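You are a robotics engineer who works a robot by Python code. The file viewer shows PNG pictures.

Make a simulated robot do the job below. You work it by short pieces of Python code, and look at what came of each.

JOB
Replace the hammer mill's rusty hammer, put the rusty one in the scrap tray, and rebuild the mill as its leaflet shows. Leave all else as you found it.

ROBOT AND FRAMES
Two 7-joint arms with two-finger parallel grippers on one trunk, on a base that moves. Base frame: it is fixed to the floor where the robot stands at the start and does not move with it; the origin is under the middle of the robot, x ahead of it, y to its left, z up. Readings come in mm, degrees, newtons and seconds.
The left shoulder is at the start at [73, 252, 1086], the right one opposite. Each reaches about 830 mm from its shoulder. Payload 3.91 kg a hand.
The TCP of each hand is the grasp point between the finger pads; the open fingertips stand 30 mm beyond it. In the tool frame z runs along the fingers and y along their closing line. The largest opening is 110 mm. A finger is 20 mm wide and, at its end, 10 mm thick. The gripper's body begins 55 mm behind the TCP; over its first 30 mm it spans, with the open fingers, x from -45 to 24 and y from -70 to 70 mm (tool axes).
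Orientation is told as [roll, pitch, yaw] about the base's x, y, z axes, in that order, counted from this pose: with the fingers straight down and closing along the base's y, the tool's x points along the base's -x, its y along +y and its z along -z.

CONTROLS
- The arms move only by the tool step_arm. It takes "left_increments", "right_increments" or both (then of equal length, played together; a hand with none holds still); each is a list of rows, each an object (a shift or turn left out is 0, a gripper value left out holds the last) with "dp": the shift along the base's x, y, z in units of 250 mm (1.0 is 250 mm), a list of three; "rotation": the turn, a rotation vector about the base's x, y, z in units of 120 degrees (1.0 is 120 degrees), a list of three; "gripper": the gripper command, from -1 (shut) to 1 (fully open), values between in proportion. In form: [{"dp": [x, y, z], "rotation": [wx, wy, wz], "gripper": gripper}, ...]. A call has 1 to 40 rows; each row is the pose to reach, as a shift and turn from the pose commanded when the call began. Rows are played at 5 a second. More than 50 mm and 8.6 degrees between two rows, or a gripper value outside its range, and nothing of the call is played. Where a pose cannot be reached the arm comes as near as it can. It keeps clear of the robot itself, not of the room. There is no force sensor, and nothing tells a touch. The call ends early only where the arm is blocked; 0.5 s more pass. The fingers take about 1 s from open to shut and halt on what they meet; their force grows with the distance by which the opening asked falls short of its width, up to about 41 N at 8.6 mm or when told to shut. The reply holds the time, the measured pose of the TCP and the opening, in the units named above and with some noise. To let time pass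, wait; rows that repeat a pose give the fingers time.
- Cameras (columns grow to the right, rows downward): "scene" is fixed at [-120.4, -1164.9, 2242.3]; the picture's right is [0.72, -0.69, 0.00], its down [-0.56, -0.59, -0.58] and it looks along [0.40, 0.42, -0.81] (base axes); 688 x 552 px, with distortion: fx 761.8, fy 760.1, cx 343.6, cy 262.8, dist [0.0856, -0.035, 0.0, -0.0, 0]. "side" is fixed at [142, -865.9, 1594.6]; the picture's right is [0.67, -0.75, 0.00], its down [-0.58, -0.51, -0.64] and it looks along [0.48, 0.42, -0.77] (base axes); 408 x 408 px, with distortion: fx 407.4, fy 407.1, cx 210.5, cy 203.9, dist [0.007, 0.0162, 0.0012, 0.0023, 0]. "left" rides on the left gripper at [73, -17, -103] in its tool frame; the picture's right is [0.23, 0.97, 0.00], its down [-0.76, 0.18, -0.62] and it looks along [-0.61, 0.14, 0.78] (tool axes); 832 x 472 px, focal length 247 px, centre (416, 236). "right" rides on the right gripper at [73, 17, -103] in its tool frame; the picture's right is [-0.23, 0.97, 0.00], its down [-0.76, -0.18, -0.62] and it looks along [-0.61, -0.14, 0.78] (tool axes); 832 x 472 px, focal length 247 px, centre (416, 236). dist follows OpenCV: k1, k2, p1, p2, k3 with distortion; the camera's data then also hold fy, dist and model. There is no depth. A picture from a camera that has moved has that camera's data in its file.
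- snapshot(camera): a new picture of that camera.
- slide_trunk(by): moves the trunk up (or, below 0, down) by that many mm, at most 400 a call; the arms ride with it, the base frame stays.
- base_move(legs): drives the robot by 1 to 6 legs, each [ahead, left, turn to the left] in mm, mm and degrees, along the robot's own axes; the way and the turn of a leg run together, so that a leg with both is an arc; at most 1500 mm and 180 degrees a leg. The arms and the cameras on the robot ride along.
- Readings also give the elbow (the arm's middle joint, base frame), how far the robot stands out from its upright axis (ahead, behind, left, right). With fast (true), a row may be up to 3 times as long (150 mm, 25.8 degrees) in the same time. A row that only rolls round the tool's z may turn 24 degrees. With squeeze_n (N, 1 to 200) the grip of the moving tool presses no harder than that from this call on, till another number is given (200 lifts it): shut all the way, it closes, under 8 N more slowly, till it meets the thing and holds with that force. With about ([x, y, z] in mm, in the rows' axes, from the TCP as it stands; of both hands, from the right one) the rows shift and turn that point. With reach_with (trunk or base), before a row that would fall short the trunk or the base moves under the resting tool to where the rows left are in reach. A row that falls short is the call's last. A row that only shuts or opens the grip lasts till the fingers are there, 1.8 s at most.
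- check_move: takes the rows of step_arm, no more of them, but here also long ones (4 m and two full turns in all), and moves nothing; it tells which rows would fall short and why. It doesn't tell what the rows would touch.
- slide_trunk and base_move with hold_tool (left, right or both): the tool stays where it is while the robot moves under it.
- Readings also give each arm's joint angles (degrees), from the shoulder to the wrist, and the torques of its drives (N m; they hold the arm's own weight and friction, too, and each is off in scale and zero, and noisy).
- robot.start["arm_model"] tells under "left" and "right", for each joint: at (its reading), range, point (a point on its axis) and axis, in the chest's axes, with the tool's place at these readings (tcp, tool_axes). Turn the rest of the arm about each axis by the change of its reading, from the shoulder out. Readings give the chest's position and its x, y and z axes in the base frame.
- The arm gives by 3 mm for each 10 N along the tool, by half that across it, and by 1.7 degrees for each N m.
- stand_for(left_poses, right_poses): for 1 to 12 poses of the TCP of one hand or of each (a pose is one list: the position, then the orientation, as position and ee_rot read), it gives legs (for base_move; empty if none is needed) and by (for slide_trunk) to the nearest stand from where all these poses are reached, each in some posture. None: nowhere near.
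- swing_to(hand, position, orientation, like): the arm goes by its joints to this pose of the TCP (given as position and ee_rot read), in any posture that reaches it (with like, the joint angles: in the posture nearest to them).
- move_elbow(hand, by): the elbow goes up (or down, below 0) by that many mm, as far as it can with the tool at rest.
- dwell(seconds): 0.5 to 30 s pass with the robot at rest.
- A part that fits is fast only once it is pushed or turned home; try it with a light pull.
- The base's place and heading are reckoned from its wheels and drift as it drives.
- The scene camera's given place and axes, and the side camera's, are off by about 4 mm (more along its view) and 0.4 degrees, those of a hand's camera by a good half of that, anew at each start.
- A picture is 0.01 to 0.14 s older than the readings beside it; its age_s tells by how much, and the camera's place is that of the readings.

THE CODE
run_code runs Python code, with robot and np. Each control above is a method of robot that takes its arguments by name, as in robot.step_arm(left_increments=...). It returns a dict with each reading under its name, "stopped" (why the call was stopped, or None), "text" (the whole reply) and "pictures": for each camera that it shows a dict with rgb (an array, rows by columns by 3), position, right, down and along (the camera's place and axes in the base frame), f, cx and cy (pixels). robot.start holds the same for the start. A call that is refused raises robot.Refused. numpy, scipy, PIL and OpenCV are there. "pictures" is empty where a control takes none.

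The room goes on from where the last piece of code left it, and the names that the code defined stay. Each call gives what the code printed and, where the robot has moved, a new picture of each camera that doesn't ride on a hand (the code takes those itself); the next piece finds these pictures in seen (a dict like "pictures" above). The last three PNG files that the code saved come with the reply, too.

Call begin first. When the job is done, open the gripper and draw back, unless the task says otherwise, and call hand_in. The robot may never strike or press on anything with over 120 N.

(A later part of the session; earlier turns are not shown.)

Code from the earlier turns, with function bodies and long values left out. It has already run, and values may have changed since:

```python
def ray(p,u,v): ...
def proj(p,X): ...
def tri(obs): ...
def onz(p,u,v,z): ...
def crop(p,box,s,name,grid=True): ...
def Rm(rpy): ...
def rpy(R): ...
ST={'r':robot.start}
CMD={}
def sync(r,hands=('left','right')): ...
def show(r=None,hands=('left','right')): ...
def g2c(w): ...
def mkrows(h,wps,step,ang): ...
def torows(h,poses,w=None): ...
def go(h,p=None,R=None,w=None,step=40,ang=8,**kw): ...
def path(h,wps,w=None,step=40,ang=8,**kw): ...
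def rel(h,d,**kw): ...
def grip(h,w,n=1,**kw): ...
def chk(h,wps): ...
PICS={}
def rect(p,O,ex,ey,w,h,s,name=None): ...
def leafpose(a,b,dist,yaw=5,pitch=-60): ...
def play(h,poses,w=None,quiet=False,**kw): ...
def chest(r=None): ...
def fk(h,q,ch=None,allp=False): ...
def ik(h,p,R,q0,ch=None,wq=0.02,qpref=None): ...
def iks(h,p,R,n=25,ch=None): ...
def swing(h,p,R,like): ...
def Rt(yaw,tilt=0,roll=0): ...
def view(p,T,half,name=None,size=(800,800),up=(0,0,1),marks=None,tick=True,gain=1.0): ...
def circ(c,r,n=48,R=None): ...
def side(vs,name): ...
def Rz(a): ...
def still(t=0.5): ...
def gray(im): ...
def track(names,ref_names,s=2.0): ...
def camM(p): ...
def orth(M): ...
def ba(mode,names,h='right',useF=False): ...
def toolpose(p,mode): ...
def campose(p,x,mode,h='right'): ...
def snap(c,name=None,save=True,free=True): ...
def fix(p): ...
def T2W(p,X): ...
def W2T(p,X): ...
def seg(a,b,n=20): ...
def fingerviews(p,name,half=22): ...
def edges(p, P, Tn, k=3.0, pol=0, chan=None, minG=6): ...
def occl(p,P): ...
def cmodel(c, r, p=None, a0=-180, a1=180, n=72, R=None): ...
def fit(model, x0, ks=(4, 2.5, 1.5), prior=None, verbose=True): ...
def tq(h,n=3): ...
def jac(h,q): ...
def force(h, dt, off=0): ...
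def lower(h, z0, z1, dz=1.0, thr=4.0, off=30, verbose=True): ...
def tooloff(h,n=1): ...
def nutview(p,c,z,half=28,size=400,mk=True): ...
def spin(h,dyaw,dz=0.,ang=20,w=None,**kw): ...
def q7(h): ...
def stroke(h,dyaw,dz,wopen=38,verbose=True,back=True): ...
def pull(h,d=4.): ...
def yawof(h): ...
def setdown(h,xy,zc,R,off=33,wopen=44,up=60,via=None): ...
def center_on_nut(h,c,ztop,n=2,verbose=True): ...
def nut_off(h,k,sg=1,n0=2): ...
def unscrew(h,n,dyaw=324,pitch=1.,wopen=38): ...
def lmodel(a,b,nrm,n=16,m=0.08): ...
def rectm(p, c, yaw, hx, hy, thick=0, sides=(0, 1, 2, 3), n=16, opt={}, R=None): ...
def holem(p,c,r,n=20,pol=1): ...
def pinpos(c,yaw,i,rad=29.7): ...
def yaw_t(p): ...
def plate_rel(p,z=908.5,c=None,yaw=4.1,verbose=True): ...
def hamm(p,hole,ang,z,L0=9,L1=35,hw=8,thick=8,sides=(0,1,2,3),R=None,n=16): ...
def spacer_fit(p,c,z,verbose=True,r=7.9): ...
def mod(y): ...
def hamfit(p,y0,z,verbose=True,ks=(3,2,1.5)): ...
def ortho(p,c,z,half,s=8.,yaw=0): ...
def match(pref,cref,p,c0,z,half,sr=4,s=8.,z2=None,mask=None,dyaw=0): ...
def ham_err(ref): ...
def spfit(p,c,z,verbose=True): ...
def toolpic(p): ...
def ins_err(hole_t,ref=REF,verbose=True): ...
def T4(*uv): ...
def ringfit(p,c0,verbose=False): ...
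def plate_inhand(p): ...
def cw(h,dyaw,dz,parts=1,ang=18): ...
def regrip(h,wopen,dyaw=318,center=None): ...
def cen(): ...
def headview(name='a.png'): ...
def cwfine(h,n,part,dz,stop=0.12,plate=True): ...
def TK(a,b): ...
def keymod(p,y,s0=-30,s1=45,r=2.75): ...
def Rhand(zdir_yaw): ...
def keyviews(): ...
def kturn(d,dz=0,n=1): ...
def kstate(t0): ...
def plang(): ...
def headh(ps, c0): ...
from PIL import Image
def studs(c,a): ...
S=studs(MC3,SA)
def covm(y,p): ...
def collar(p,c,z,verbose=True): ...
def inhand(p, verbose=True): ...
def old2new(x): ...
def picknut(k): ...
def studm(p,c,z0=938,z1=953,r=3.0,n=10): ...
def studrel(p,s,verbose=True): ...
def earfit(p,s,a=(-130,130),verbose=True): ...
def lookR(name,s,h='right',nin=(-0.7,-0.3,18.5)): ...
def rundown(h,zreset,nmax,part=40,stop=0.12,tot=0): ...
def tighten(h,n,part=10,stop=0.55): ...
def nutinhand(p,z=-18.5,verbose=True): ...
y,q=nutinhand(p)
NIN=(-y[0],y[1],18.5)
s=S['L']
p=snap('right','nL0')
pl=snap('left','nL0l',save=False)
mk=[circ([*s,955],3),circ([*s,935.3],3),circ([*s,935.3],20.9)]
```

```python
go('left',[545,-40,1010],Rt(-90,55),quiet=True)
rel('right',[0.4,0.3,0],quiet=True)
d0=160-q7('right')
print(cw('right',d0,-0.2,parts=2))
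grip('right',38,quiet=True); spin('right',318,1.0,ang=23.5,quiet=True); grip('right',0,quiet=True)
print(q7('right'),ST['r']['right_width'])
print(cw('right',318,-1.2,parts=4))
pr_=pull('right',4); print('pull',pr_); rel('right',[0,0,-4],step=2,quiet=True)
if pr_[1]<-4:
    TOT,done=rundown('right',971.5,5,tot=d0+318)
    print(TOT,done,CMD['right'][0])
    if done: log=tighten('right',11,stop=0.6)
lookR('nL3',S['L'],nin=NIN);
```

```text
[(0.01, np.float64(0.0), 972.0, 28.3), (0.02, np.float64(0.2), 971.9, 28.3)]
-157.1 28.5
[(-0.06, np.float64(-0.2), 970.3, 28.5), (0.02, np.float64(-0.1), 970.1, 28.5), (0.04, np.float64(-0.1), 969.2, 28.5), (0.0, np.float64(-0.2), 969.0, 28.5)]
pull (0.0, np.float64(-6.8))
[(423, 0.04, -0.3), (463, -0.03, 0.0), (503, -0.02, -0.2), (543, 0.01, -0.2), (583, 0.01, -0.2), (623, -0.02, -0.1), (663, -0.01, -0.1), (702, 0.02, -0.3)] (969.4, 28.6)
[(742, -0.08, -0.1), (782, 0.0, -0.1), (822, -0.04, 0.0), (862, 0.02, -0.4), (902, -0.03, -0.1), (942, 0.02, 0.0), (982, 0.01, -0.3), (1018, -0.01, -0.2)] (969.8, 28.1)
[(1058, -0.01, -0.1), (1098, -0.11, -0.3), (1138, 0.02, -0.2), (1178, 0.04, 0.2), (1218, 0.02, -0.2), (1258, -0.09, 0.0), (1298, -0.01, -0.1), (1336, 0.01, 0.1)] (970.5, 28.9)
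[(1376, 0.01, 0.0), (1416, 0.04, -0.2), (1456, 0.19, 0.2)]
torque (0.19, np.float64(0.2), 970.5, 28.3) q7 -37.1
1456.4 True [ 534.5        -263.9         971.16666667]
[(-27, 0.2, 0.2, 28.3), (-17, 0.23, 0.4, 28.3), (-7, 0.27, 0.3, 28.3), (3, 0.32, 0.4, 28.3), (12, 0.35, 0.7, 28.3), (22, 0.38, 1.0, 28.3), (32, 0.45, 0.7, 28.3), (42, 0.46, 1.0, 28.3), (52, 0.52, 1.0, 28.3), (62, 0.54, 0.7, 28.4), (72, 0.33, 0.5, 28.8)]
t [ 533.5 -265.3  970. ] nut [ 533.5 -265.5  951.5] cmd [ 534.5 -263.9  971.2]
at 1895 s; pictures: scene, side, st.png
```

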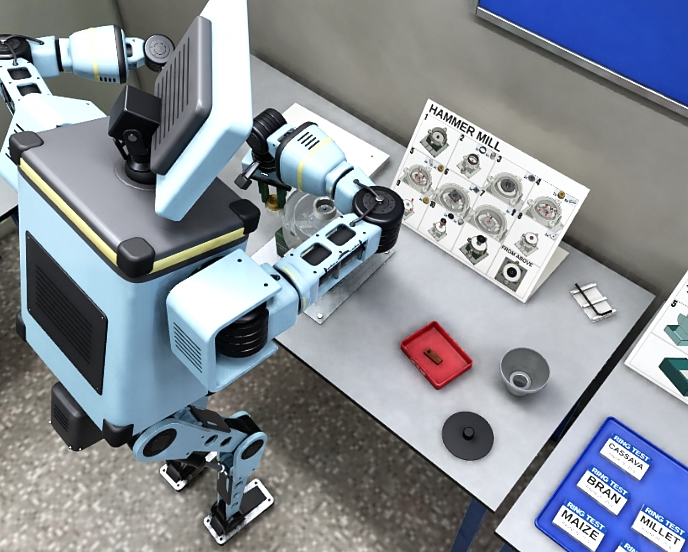

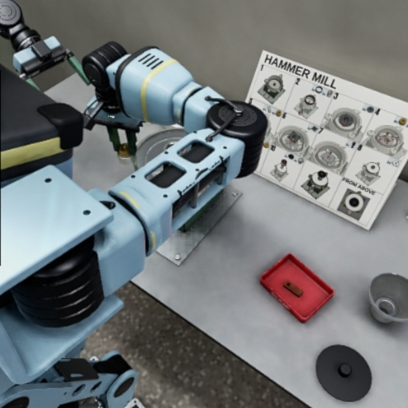

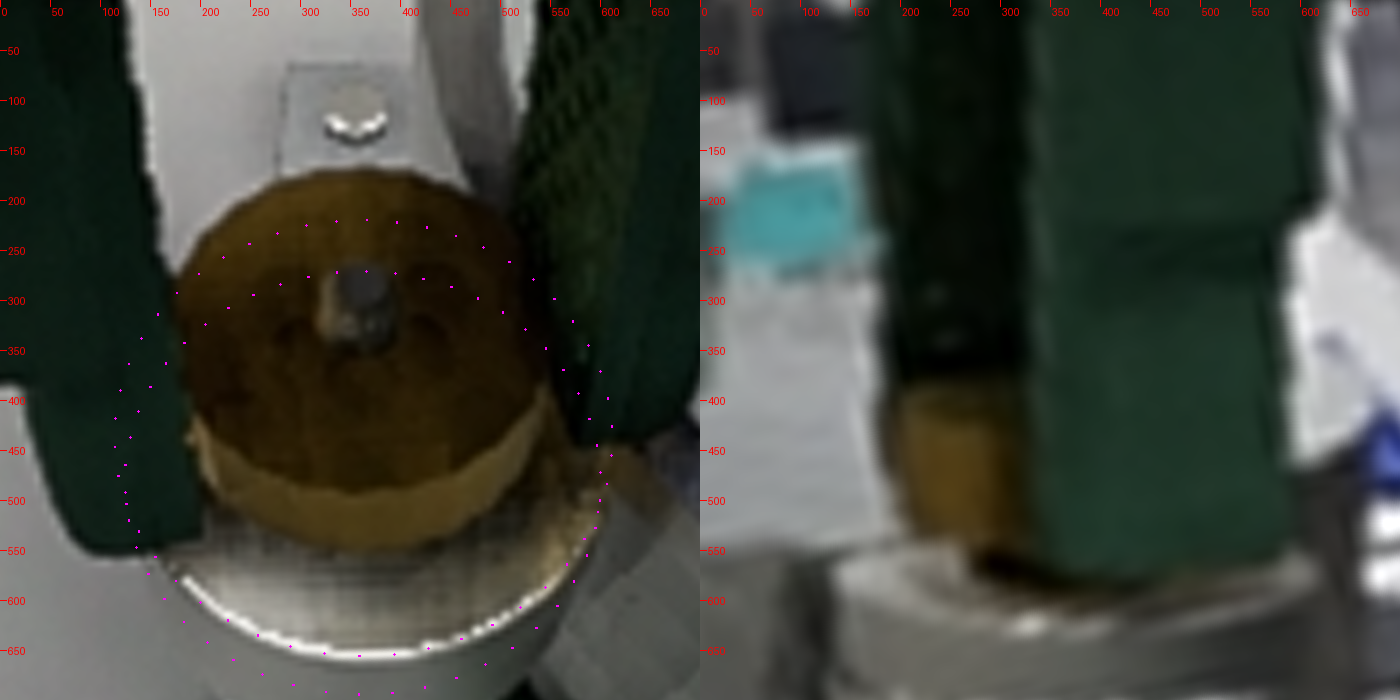

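```python
grip('right',44,quiet=True)
rel('right',[0,0,55],step=15,quiet=True)
for k,c in [('B',[717.2,-347.5]),('R',[553.9,-463.5])]:
    go('right',[c[0],c[1],1026],Rt(30,0),quiet=True)
    go('right',[c[0],c[1],985],step=15,quiet=True)
    go('right',[c[0],c[1],971.3],step=5,quiet=True)
    center_on_nut('right',np.array(c)+[-0.5,-2.3],950,n=2)
    grip('right',0,quiet=True)
    print(k); log=tighten('right',8,part=5,stop=0.48)
    grip('right',44,quiet=True)
    rel('right',[0,0,55],step=15,quiet=True)
show()
```

```text
nut at [ 716.7 -350.1] rel tool [-0.9 -0.9] tz-cmd -1.3
nut at [ 718.1 -350. ] rel tool [1.  0.4] tz-cmd -0.1
B
[(33, 0.29, 0.5, 29.0), (39, 0.16, 0.3, 28.5), (44, 0.01, 0.1, 28.3), (48, 0.39, 0.7, 28.0), (53, 0.56, 1.0, 28.2)]
nut at [ 553.1 -465.8] rel tool [-0.8 -0.7] tz-cmd -1.1
nut at [ 553.3 -465.4] rel tool [0.1 0.1] tz-cmd -0.9
R
[(56, 0.45, 1.1, 28.7), (62, 0.36, 0.4, 29.1), (67, 0.23, 0.4, 29.1), (72, 0.14, 0.4, 28.4), (77, 0.12, 0.2, 28.4), (82, 0.41, 0.6, 28.4), (86, 0.47, 1.2, 28.7), (92, 0.37, 0.4, 28.8)]
left [544.2, -40.8, 1011.6] [0.0, -55.2, -89.7] w 110.1 q [69.3, 83.1, -61.9, 113.0, 136.2, -60.3, -79.5]
right [552.5, -467.8, 1027.5] [0.0, -0.3, -10.0] w 43.9 q [102.8, 36.2, -80.2, 120.0, 88.2, -97.8, 92.8]
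at 1921 s; pictures: scene, side
```

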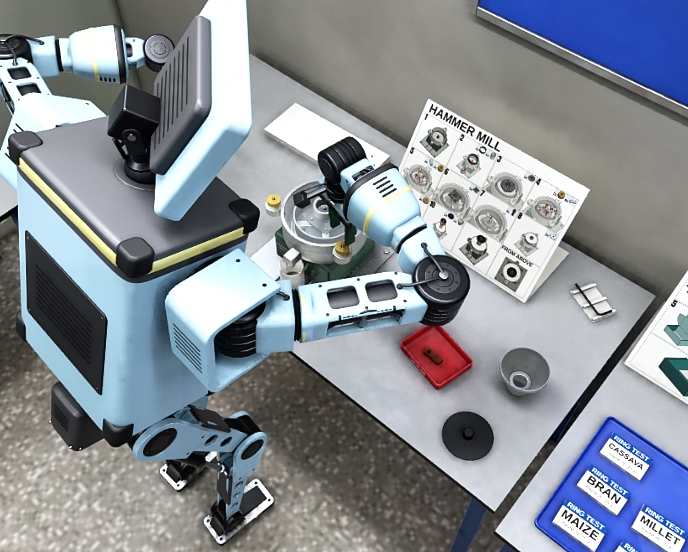

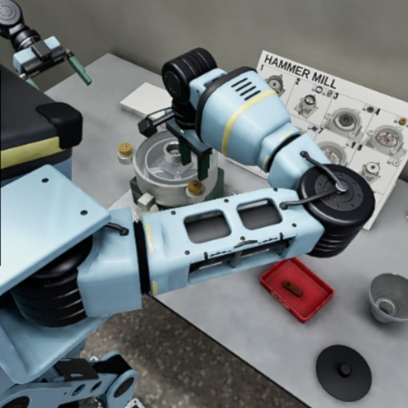

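```python
go('right',[601,-361,1060],Rt(60,0),w=110,quiet=True); still()
p=snap('right','hp0'); yc=collar(p,[601.3,-360.5],958.2); print(p['t'])
COL=yc[:2]
for n in ['h0','h1','hop_held','hoppark']:
    print(n,PICS[n].get('hand'),PICS[n]['t'].round(1),np.round(rpy(PICS[n]['Rt']),1),PICS[n]['w'])
Image.fromarray(np.vstack([PICS['hop_held']['rgb'],PICS['hoppark']['rgb']])).save('ref.png')
hc=old2new([650,-890])+[0,-1.5]; print(hc)
path('right',[([620,-700,1060],Rt(20,0)),([hc[0],hc[1],1000],Rt(0,0)),([hc[0],hc[1],930],Rt(0,0))],step=35); still()
p=snap('right','hp1')
```

```text
[ 601.81 -361.44   26.07   20.65] [(25, 0.09), (40, 0.08)]
[ 601.29681223 -363.03660175 1060.26794373]
h0 right [ 602.3 -355.2 1108. ] [-0.1  0.2 90. ] 109.9
h1 right [ 602.5 -355.4 1108.5] [ -0.   -0.  179.9] 109.9
hop_held right [ 601.6 -352.7 1088.7] [ 0.   0.1 90.2] 101.2
hoppark right [ 652.2 -890.9  939.4] [-0.1  0.   0.1] 109.9
[ 643.59605864 -898.34296223]
right [643.5, -899.6, 928.8] [0.2, -0.1, 0.2] w 110.2 err [-0.1 -1.3 -1.2] [ 0.2 -0.1  0.2] q [90, 69, -79, 74, 85, -82, 4]
at 1928 s; pictures: scene, side, hp0.png, ref.png, hp1.png
```

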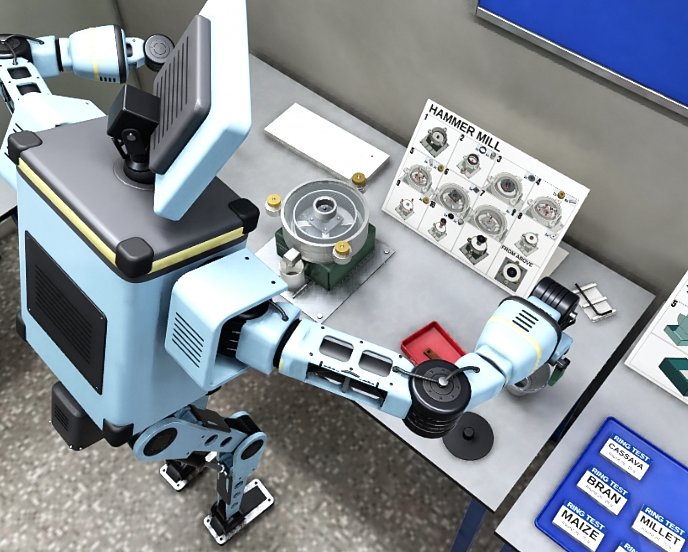

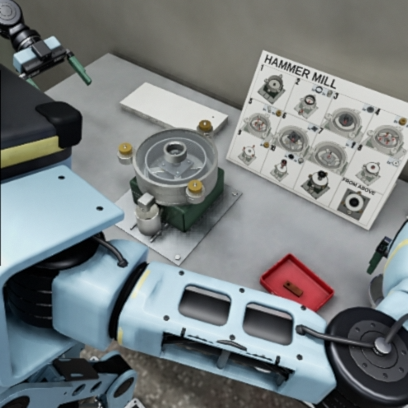

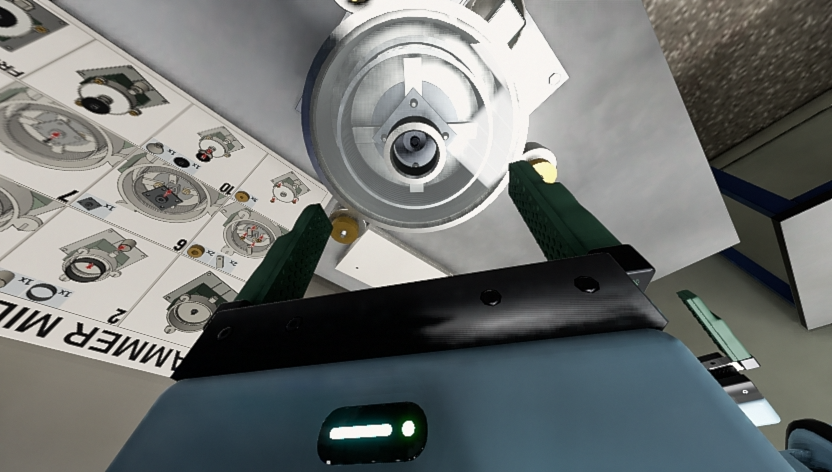

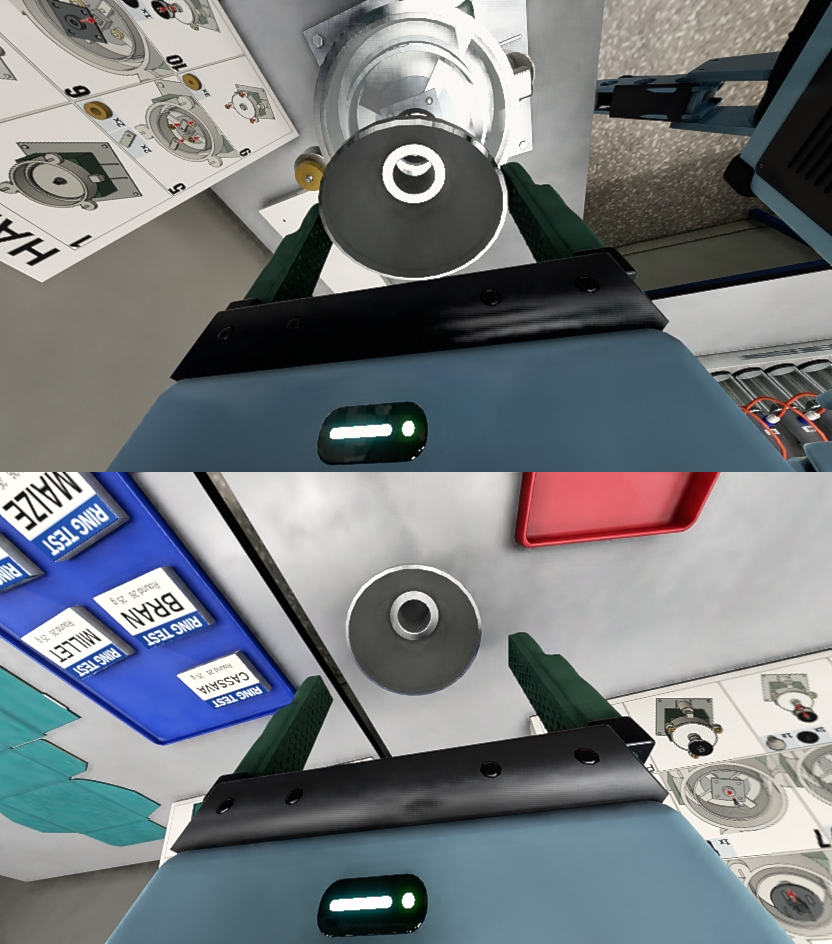

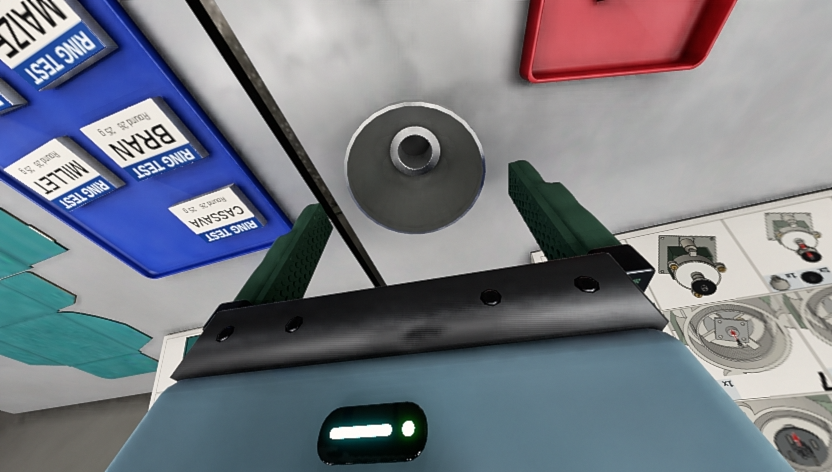

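```python
def hopfit(p,c,z,verbose=True,pz=.05):
    return fit(lambda y:[(p,*cmodel([y[0],y[1],y[2]],47.6,p,-180,180,80),dict(pol=1)),(p,*cmodel([y[0],y[1],y[2]],y[3],p,-90,90,40),dict())],[c[0],c[1],z,50.5],ks=(4,2.5,1.5),verbose=verbose,prior=[.001,.001,pz,.5])
y0=hopfit(PICS['hoppark'],[651,-890],865)
y=hopfit(PICS['hp1'],hc,865)
go('right',[y[0],y[1]+1.3,903],step=10); still()
p=snap('right','hp2'); y=hopfit(p,y,y[2]); print(p['t'],y[:2]-p['t'][:2])
side([view(p,[y[0],y[1],y[2]],65,size=(800,800),marks=[circ(y[:3],47.6,n=120),circ(y[:3],y[3],n=120)])],'st.png')
```

```text
[ 653.06 -890.59  868.52   47.58] [(75, 0.27), (40, 0.32)]
[ 643.28 -897.72  872.44   47.5 ] [(44, 0.59), (28, 0.44)]
right [642.3, -897.2, 903.7] [0.1, -0.1, 0.2] w 110.2 err [-1.  -0.8  0.7] [ 0.1 -0.1  0.2] q [88, 68, -79, 73, 85, -79, 4]
[ 644.76 -898.73  871.96   47.59] [(46, 0.09), (39, 0.09)]
[ 642.61387922 -897.92001355  902.9870898 ] [ 2.14771896 -0.80899627]
at 1930 s; pictures: scene, side, hp2.png, st.png
```

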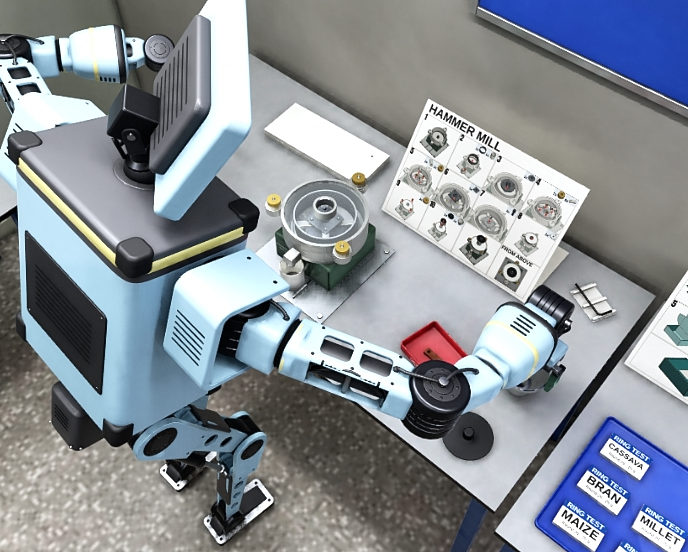

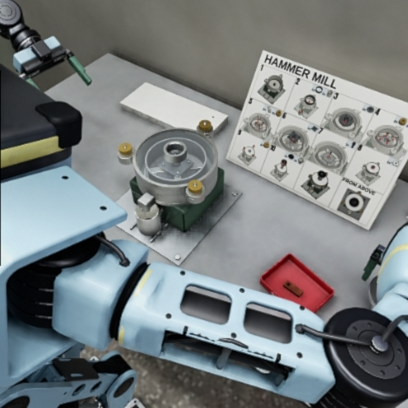

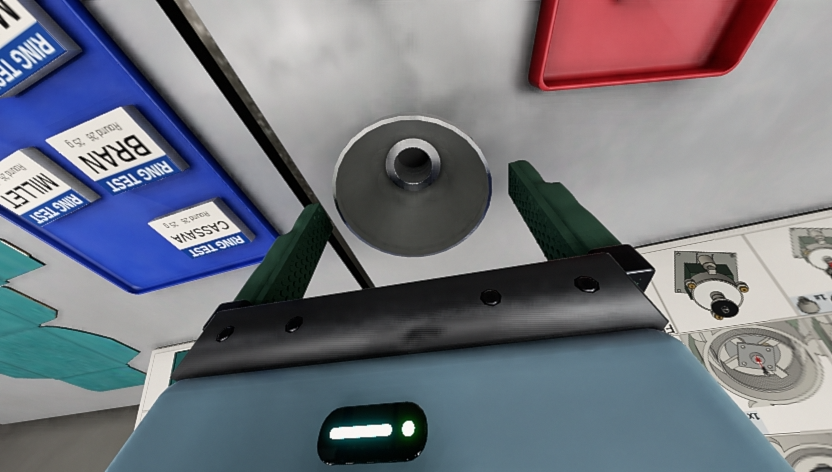

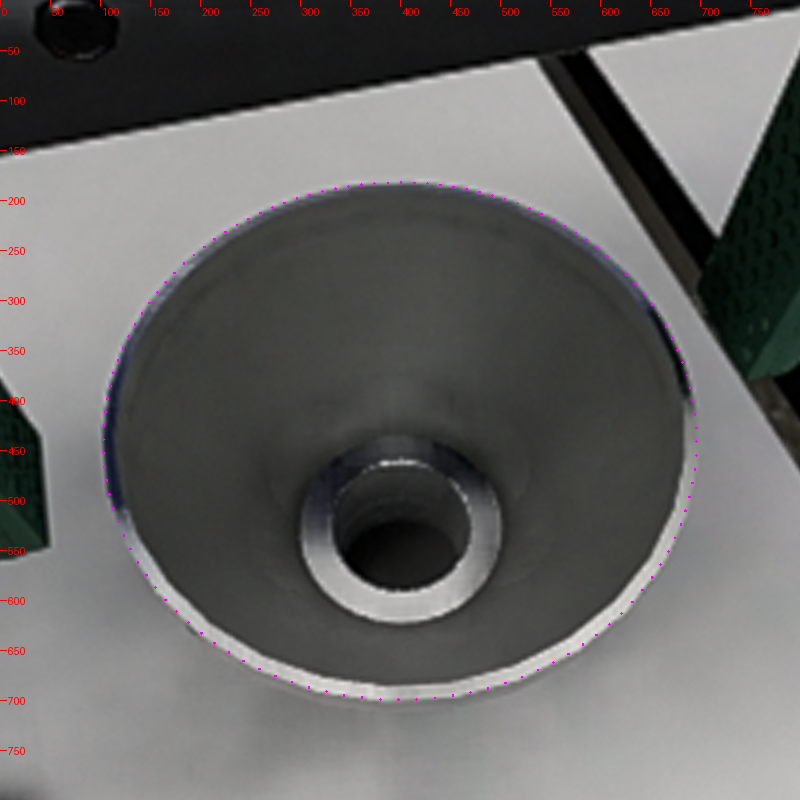

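```python
def hopfit(p,c,z,verbose=True,pz=1.0):
    return fit(lambda y:[(p,*cmodel([y[0],y[1],y[2]],y[4],p,110,250,40),dict(pol=1)),(p,*cmodel([y[0],y[1],y[2]],y[3],p,-100,100,60),dict(pol=1))],[c[0],c[1],z,50.2,47.6],ks=(2.5,1.5,1.2),verbose=verbose,prior=[.001,.001,pz,.5,.5])
hopfit(PICS['hoppark'],[654,-891],865)
hopfit(PICS['hp1'],[648,-899],865)
p=PICS['hp2']; y=hopfit(p,[648.9,-899.7],865)
# throat ring triangulated between the two views
def throat(ps,c):
    return fit(lambda y:[(p,*cmodel([y[0],y[1],y[2]],y[3],p,100,260,30),dict(pol=-1)) for p in ps]+[(p,*cmodel([y[0],y[1],y[2]],y[4],p,100,260,30),dict(pol=1)) for p in ps],[c[0],c[1],805,23,16],ks=(4,2.5,1.5),prior=[.001,.001,.01,.01,.01])
t_=throat([PICS['hp1'],PICS['hp2']],y)
side([view(p,[y[0],y[1],y[2]],65,size=(800,800),marks=[circ(y[:3],y[4],n=120),circ(y[:3],y[3],n=120),circ(t_[:3],t_[3]),circ(t_[:3],t_[4])])],'st.png')
```

```text
[ 653.41 -891.39  864.97   49.7    47.58] [(40, 0.08), (53, 0.08)]
[ 647.92 -899.93  865.01   50.12   47.9 ] [(40, 0.11), (55, 0.08)]
[ 648.73 -899.76  865.02   50.12   48.02] [(39, 0.11), (59, 0.09)]
[ 643.15 -898.64  824.95   20.68   14.3 ] [(30, 0.11), (30, 0.22), (30, 0.2), (30, 0.13)]
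at 1930 s; pictures: st.png
```

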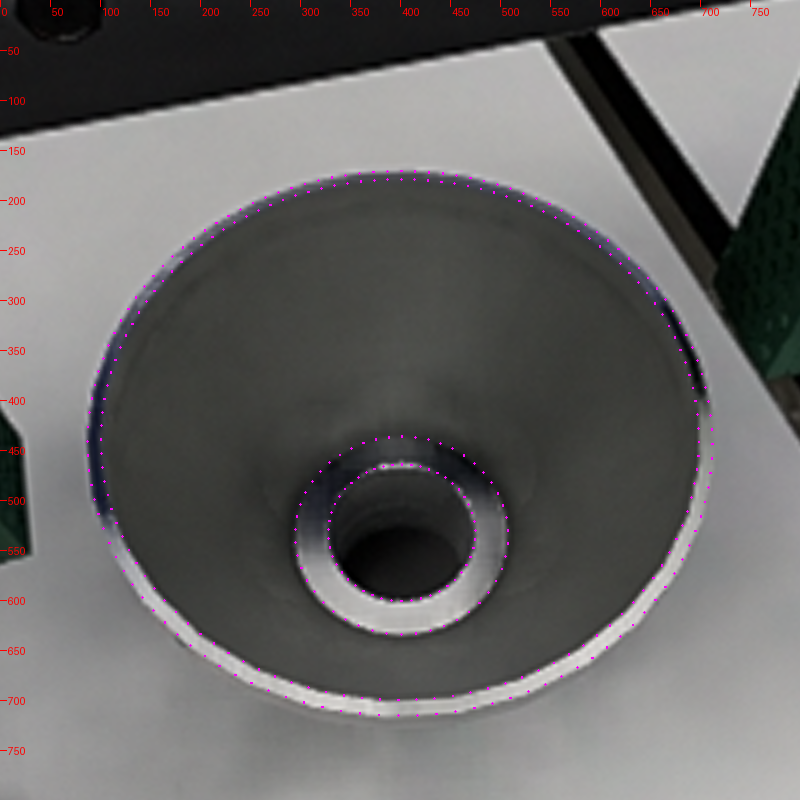

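```python
rel('right',[5.9,-1.9,0],quiet=True); still()
p=snap('right','hp3',save=False); y=hopfit(p,[648.7,-899.8],865); e=y[:2]-p['t'][:2]; print(p['t'],e)
if np.abs(e).max()<3.5:
    rel('right',[e[0]*.8,e[1]*.8,0],quiet=True)
    go('right',[*CMD['right'][0][:2],876],step=6); still()
    p=snap('right','hp4'); y=hopfit(p,[648.7,-899.8],865,pz=.05); e=y[:2]-p['t'][:2]; print(p['t'],e)
```

```text
[ 648.9  -899.78  864.99   49.81   47.85] [(40, 0.11), (57, 0.1)]
[ 648.14600371 -899.97284957  902.29732366] [0.75749701 0.18892238]
right [648.1, -899.8, 874.0] [0.1, -0.1, 0.2] w 110.2 err [-1.7 -1.6 -2. ] [ 0.1 -0.1  0.2] q [87, 66, -82, 69, 86, -75, 2]
[ 647.37 -899.79  864.97   49.85   47.96] [(40, 0.14), (30, 0.14)]
[ 648.31378058 -900.49592933  874.34122004] [-0.94744916  0.70321631]
at 1933 s; pictures: scene, side, hp4.png
```

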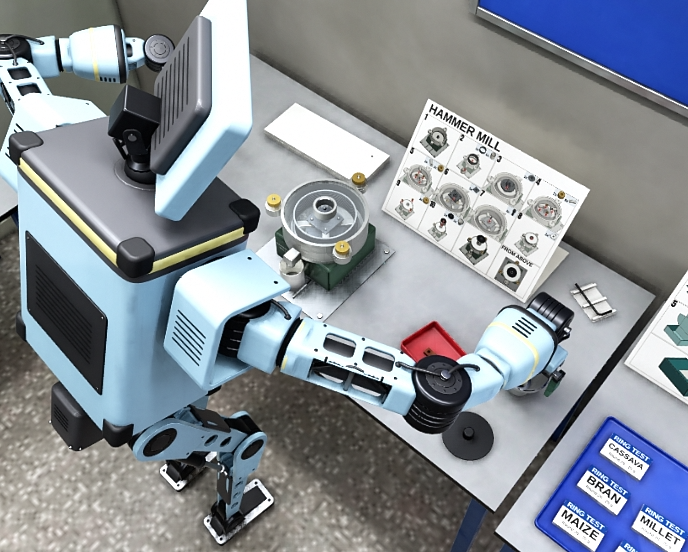

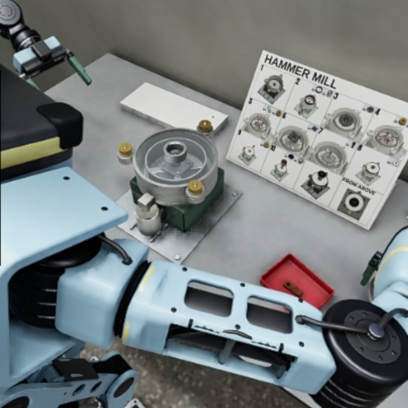

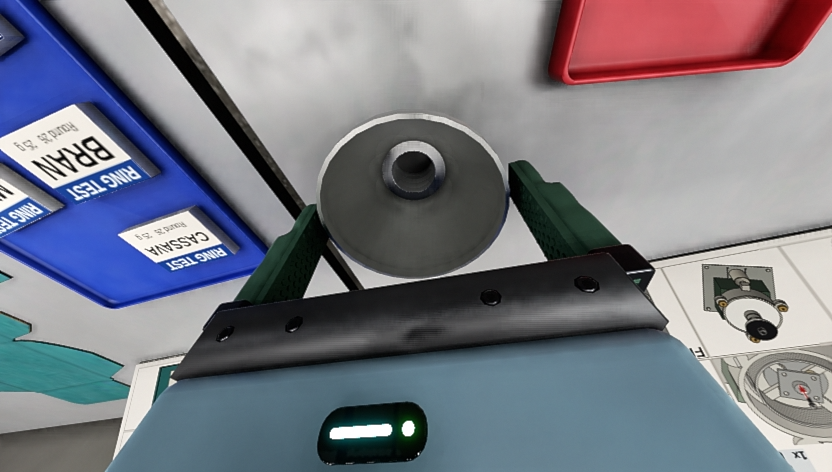

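```python
rel('right',[-0.3,0.5,0.5],quiet=True)
grip('right',0,squeeze_n=25); still()
rel('right',[0,0,10],step=4,quiet=True); rel('right',[0,0,70],step=15); still()
p=snap('right','hp5')
def toolw(p):
    q=toolpic(p); Rw=Rt(0,0)
    q['position']=Rw@q['position']
    for k in('right','down','along'): q[k]=Rw@q[k]
    q['Rt']=Rw; return q
for n in ['hop_held','hp4','hp5']:
    q=toolw(PICS[n]); print(n)
    y=hopfit(q,[0,0],-10,pz=.05)
    print(onz(q,413,170,-58))
    t_=fit(lambda y:[(q,*cmodel([y[0],y[1],-58],y[2],q,100,260,30),dict(pol=-1)),(q,*cmodel([y[0],y[1],-58],y[3],q,100,260,30),dict(pol=1))],[0,0,22,15],ks=(4,2.5,1.5))
```

```text
right [648.8, -898.4, 875.9] [0.0, -0.1, 0.0] w 101.1 err [-0.7 -0.7 -0.6] [ 0.  -0.1  0. ] q [87, 66, -82, 69, 86, -75, 3]
right [649.2, -899.4, 956.0] [0.0, -0.2, -0.1] w 101.1 err [-0.3 -1.7 -0.5] [-0.  -0.2 -0.1] q [94, 69, -78, 74, 86, -86, 4]
hop_held
[  1.38   0.1  -10.63  50.08  47.71] [(26, 0.12), (11, 0.1)]
[ -5.    1.2 -58. ]
[-1.1   0.58 21.44 14.63] [(30, 0.06), (30, 0.14)]
hp4
[-0.91  0.67 -9.43 49.84 48.  ] [(40, 0.13), (29, 0.12)]
[ -5.    1.2 -58. ]
[-3.3   1.02 21.38 14.9 ] [(28, 0.07), (30, 0.11)]
hp5
[ -0.16  -0.04 -10.69  49.84  47.95] [(39, 0.13), (26, 0.08)]
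[ -5.    1.2 -58. ]
[-3.06  0.51 21.21 15.1 ] [(30, 0.07), (30, 0.08)]
at 1938 s; pictures: scene, side, hp5.png
```

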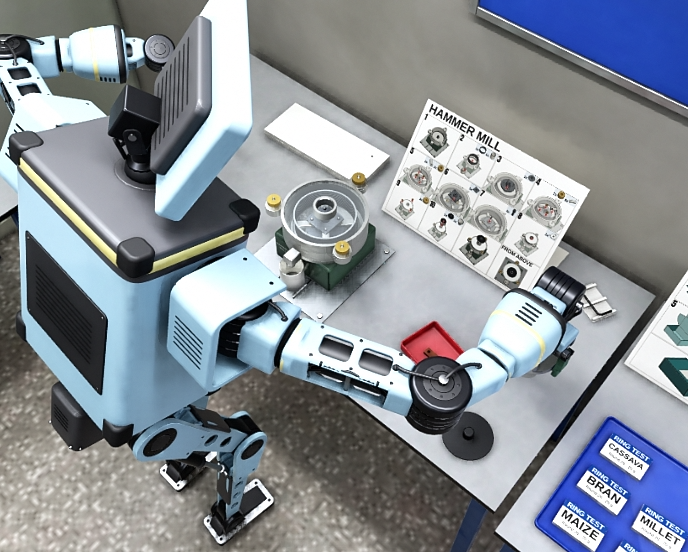

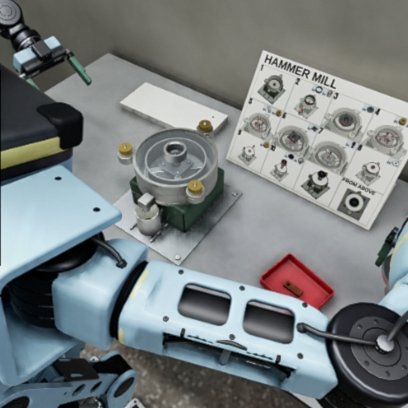

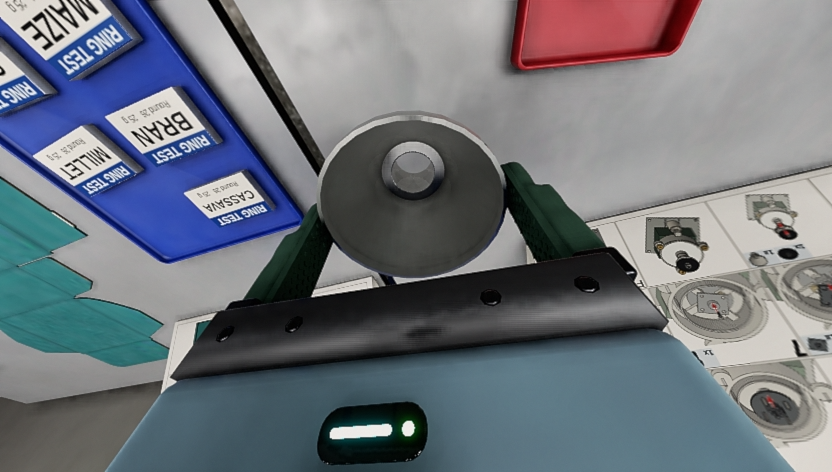

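```python
go('left',[500,-200,1010],Rt(-55,55),quiet=True)
path('right',[([640,-860,1110],Rt(0,0)),([610,-560,1120],Rt(70,0)),([601.8,-359.5,1120],Rt(90,0))],step=30,ang=6)
still()
p=snap('right','hp6'); print(p['t'])
go('right',[601.8,-359.5,1066],step=10); still()
p=snap('right','hp7',save=False); pl=snap('left','hp7l'); print(p['t'])
side([view(pl,[*COL,985],60,size=(800,800),marks=[circ([*COL,958.2],26),circ([*COL,958.2],20.6)])],'st.png')
```

```text
NOTE ['left hand out of reach, approached as far as the arm can: row 4 (row 4: joint 4 at its end (1 is at the shoulder); short by 5.0 mm and 1.0 degrees)']
STOPPED/SHORT None [11.6 35.1  3.2]
left [511.6, -164.9, 1013.2] [-0.1, -55.0, -62.8] w 110.1 [73, 80, -72, 144, 70, -30, 3]
Traceback (most recent call last):
  File "code173", line 1, in <module>
    go('left',[500,-200,1010],Rt(-55,55),quiet=True)
    ~~^^^^^^^^^^^^^^^^^^^^^^^^^^^^^^^^^^^^^^^^^^^^^^
  File "code4", line 54, in go
    def go(h,p=None,R=None,w=None,step=40,ang=8,**kw): return play(h,mkrows(h,[(p,R)],step,ang),w,**kw)
                                                              ~~~~^^^^^^^^^^^^^^^^^^^^^^^^^^^^^^^^^^^^^
  File "code10", line 19, in play
    raise RuntimeError('move did not complete')
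RuntimeError: move did not complete
at 1939 s; pictures: scene, side
```

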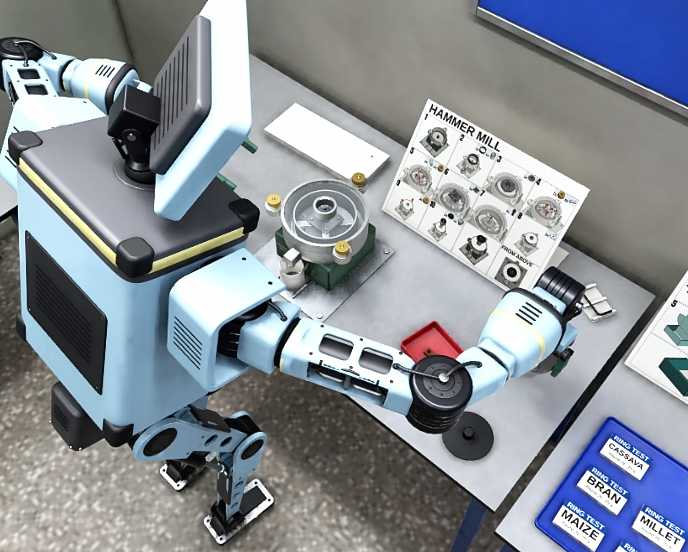

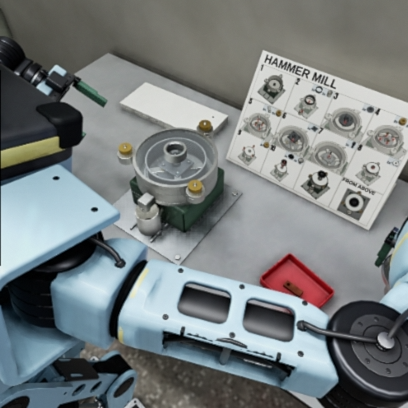

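```python
print(CMD['left'][0],np.round(rpy(CMD['left'][1]),1),CMD['right'][0])
go('left',[540,-195,1012],Rt(-68,55))
path('right',[([640,-860,1110],Rt(0,0)),([610,-560,1120],Rt(70,0)),([601.8,-359.5,1120],Rt(90,0))],step=30,ang=6)
still()
p=snap('right','hp6'); print(p['t'])
go('right',[601.8,-359.5,1066],step=10); still()
p=snap('right','hp7',save=False); pl=snap('left','hp7l'); print(p['t'])
side([view(pl,[*COL,985],60,size=(800,800),marks=[circ([*COL,958.2],26),circ([*COL,958.2],20.6)])],'st.png')
```

```text
[ 511.6 -164.9 1013.2] [ -0.1 -55.  -62.8] [ 649.48453826 -897.66912852  956.5       ]
left [539.6, -195.4, 1011.0] [-0.1, -54.9, -67.9] w 110.1 err [-0.4 -0.4 -1. ] [0.1 0.1 0. ] q [76, 70, -72, 137, 77, -34, -4]
right [600.7, -361.0, 1117.0] [-0.1, 0.1, 90.2] w 101.1 err [-1.1 -1.5 -3. ] [-0.1 -0.1  0.2] q [117, 16, -82, 96, 99, -100, -9]
[ 600.28952163 -360.99208454 1117.48966714]
right [599.4, -361.2, 1065.6] [-0.1, 0.1, 90.2] w 101.1 err [-2.4 -1.7 -0.4] [-0.1 -0.1  0.2] q [113, 17, -86, 99, 94, -95, -8]
[ 599.51715372 -361.8104057  1065.44779304]
at 1948 s; pictures: scene, side, hp6.png, hp7l.png, st.png
```

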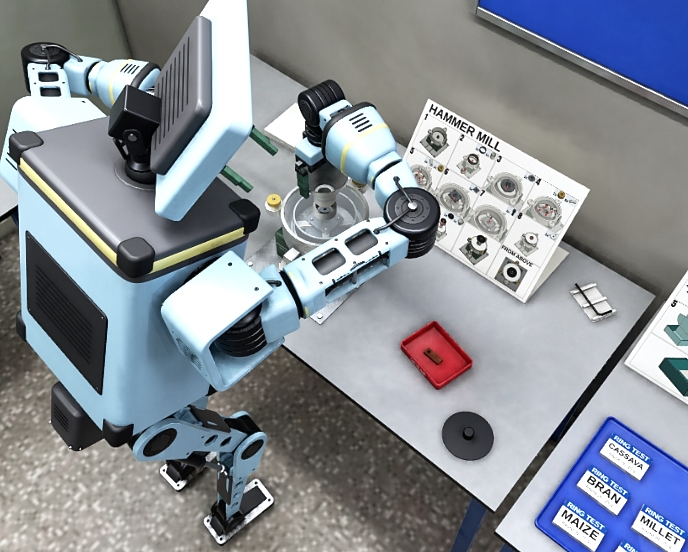

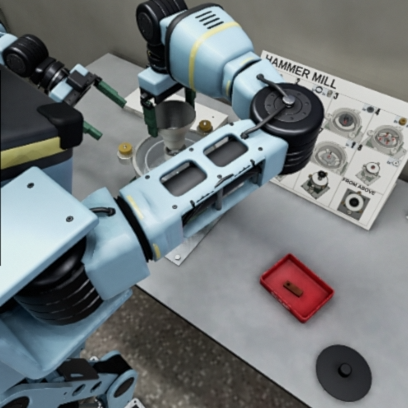

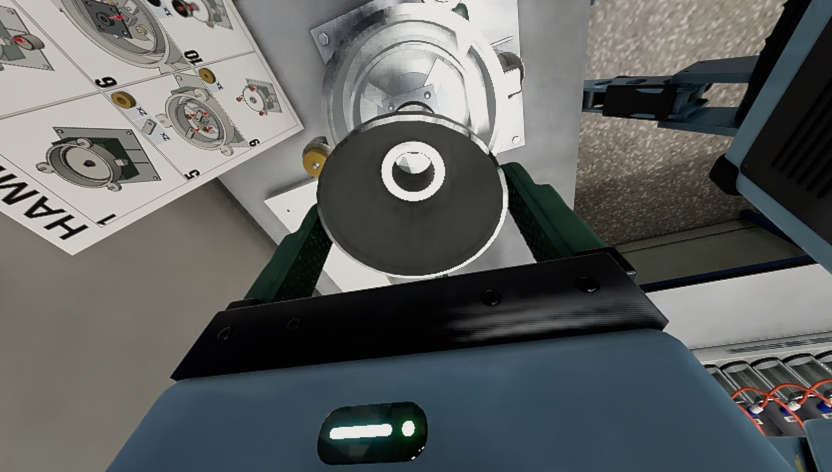

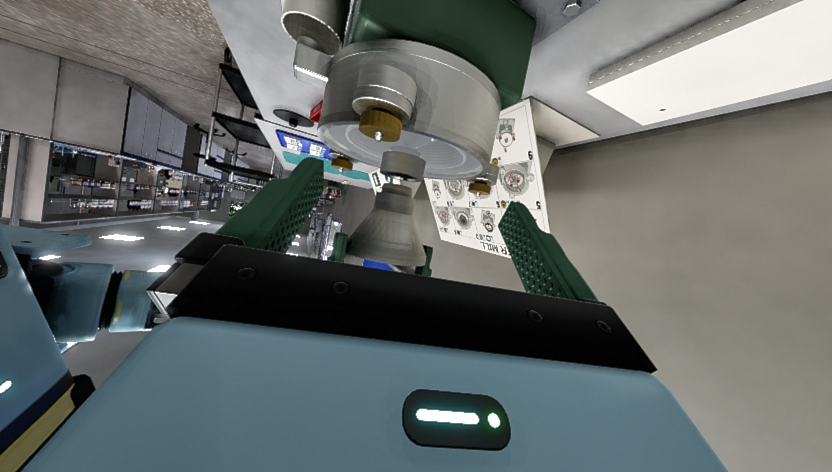

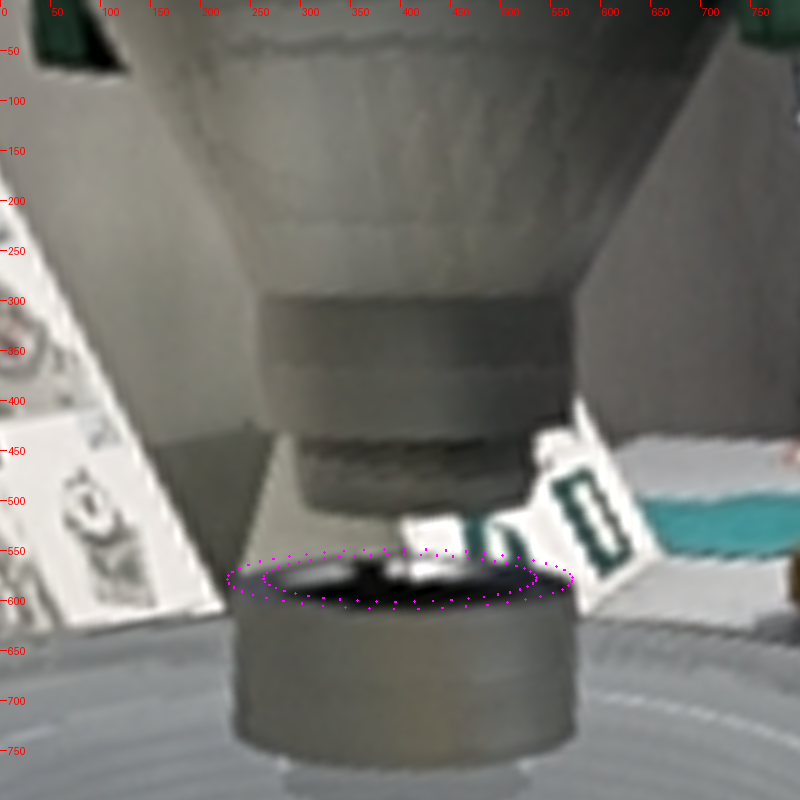

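```python
rel('right',[2.1,0.5,0],quiet=True)
z,F=lower('right',1058,1036,dz=1.0,thr=9.0,off=90)
p=snap('right','hp8',save=False); pl=snap('left','hp8l',save=False); print(p['t'])
side([view(pl,[*COL,985],60,size=(800,800),marks=[circ([*COL,958.2],26)])],'st.png')
```

```text
(1057.0, 1056.8, [-0.2, -0.2, 0.6])
(1056.0, 1054.6, [-0.1, -0.0, 0.0])
(1055.0, 1054.6, [-0.1, -0.0, -0.1])
(1054.0, 1053.3, [-0.2, -0.1, 0.0])
(1053.0, 1050.9, [-0.6, 0.0, 1.2])
(1052.0, 1050.9, [-0.5, 0.2, 0.9])
(1051.0, 1050.2, [-1.7, 0.5, 1.4])
(1050.0, 1050.2, [-2.3, 0.7, 1.5])
(1049.0, 1049.9, [-1.4, 0.4, 1.4])
(1048.0, 1049.6, [-3.2, 0.2, 3.1])
(1047.0, 1047.0, [-1.2, 0.3, -0.4])
(1046.0, 1045.2, [-3.0, 0.1, 1.1])
(1045.0, 1044.7, [-3.2, 0.2, 1.2])
(1044.0, 1043.7, [-2.5, 0.6, 1.0])
(1043.0, 1043.3, [-3.4, 0.3, 1.4])
(1042.0, 1042.2, [-3.7, 0.4, 1.6])
(1041.0, 1041.5, [-4.9, 0.5, 3.1])
(1040.0, 1041.5, [-5.4, 0.6, 5.2])
(1039.0, 1041.4, [-5.8, 0.5, 7.4])
(1038.0, 1041.4, [-5.2, 0.4, 9.2])
[ 601.45852878 -360.37857774 1042.05229721]
at 1970 s; pictures: scene, side, st.png
```

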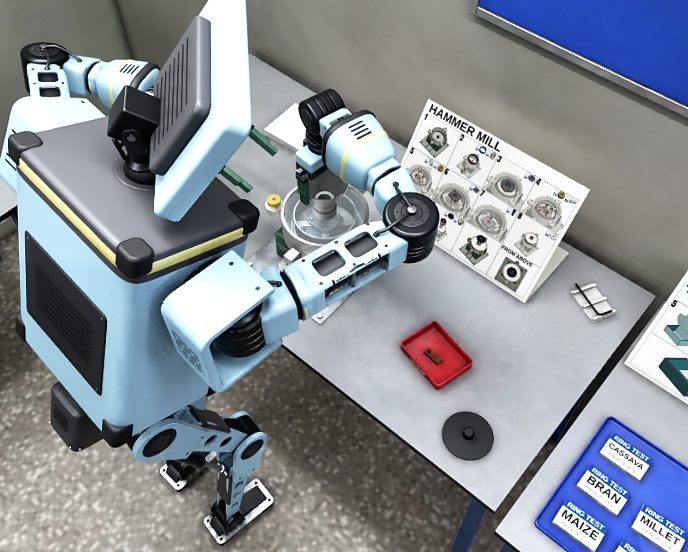

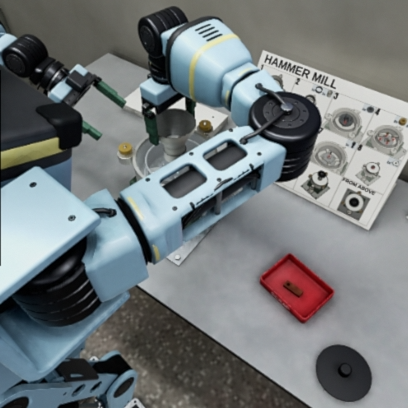

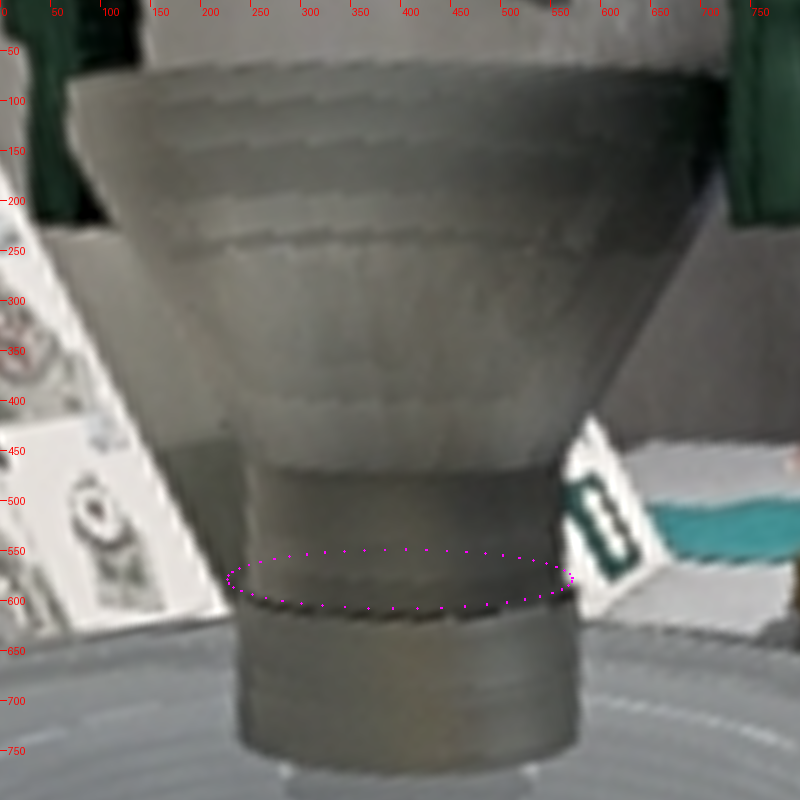

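```python
c=CMD['right'][0].copy()
go('right',[c[0]-1.3,c[1]+0.1,1042.3],quiet=True); t0=tq('right',3)
for z in [1040,1038,1036.5,1038,1040,1042,1043,1044,1045]:
    go('right',[c[0]-1.3,c[1]+0.1,z],quiet=True); t=tq('right',2)
    print(z,ST['r']['right_position'],force('right',t-t0,90).round(1))
p=snap('right','hp9',save=False); pl=snap('left','hp9l',save=False)
y=hopfit(toolw(p),[0,0],-10,pz=.05)
side([view(PICS['hp8l'],[*COL,965],35,size=(700,700)),view(pl,[*COL,965],35,size=(700,700))],'st.png')
```

```text
1040 [601.6, -361.1, 1041.4] [-0.1 -0.5  6.2]
1038 [601.6, -361.1, 1041.4] [-0.2 -0.7  8.1]
1036.5 [601.4, -360.0, 1042.1] [ 1.1  0.2 11. ]
1038 [601.4, -360.0, 1042.1] [1.1 0.3 7.5]
1040 [601.4, -360.0, 1042.1] [1.1 0.6 5.5]
1042 [601.4, -360.0, 1042.1] [ 1.3  1.  -0.6]
1043 [601.4, -360.0, 1042.1] [ 1.3  1.3 -2.3]
1044 [601.4, -360.0, 1042.1] [ 0.3  2.4 -4.2]
1045 [601.5, -360.0, 1042.1] [ 0.4  2.5 -5.6]
[ -0.09  -0.03 -10.25  49.81  48.  ] [(25, 0.18), (8, 0.08)]
at 1985 s; pictures: scene, side, st.png
```

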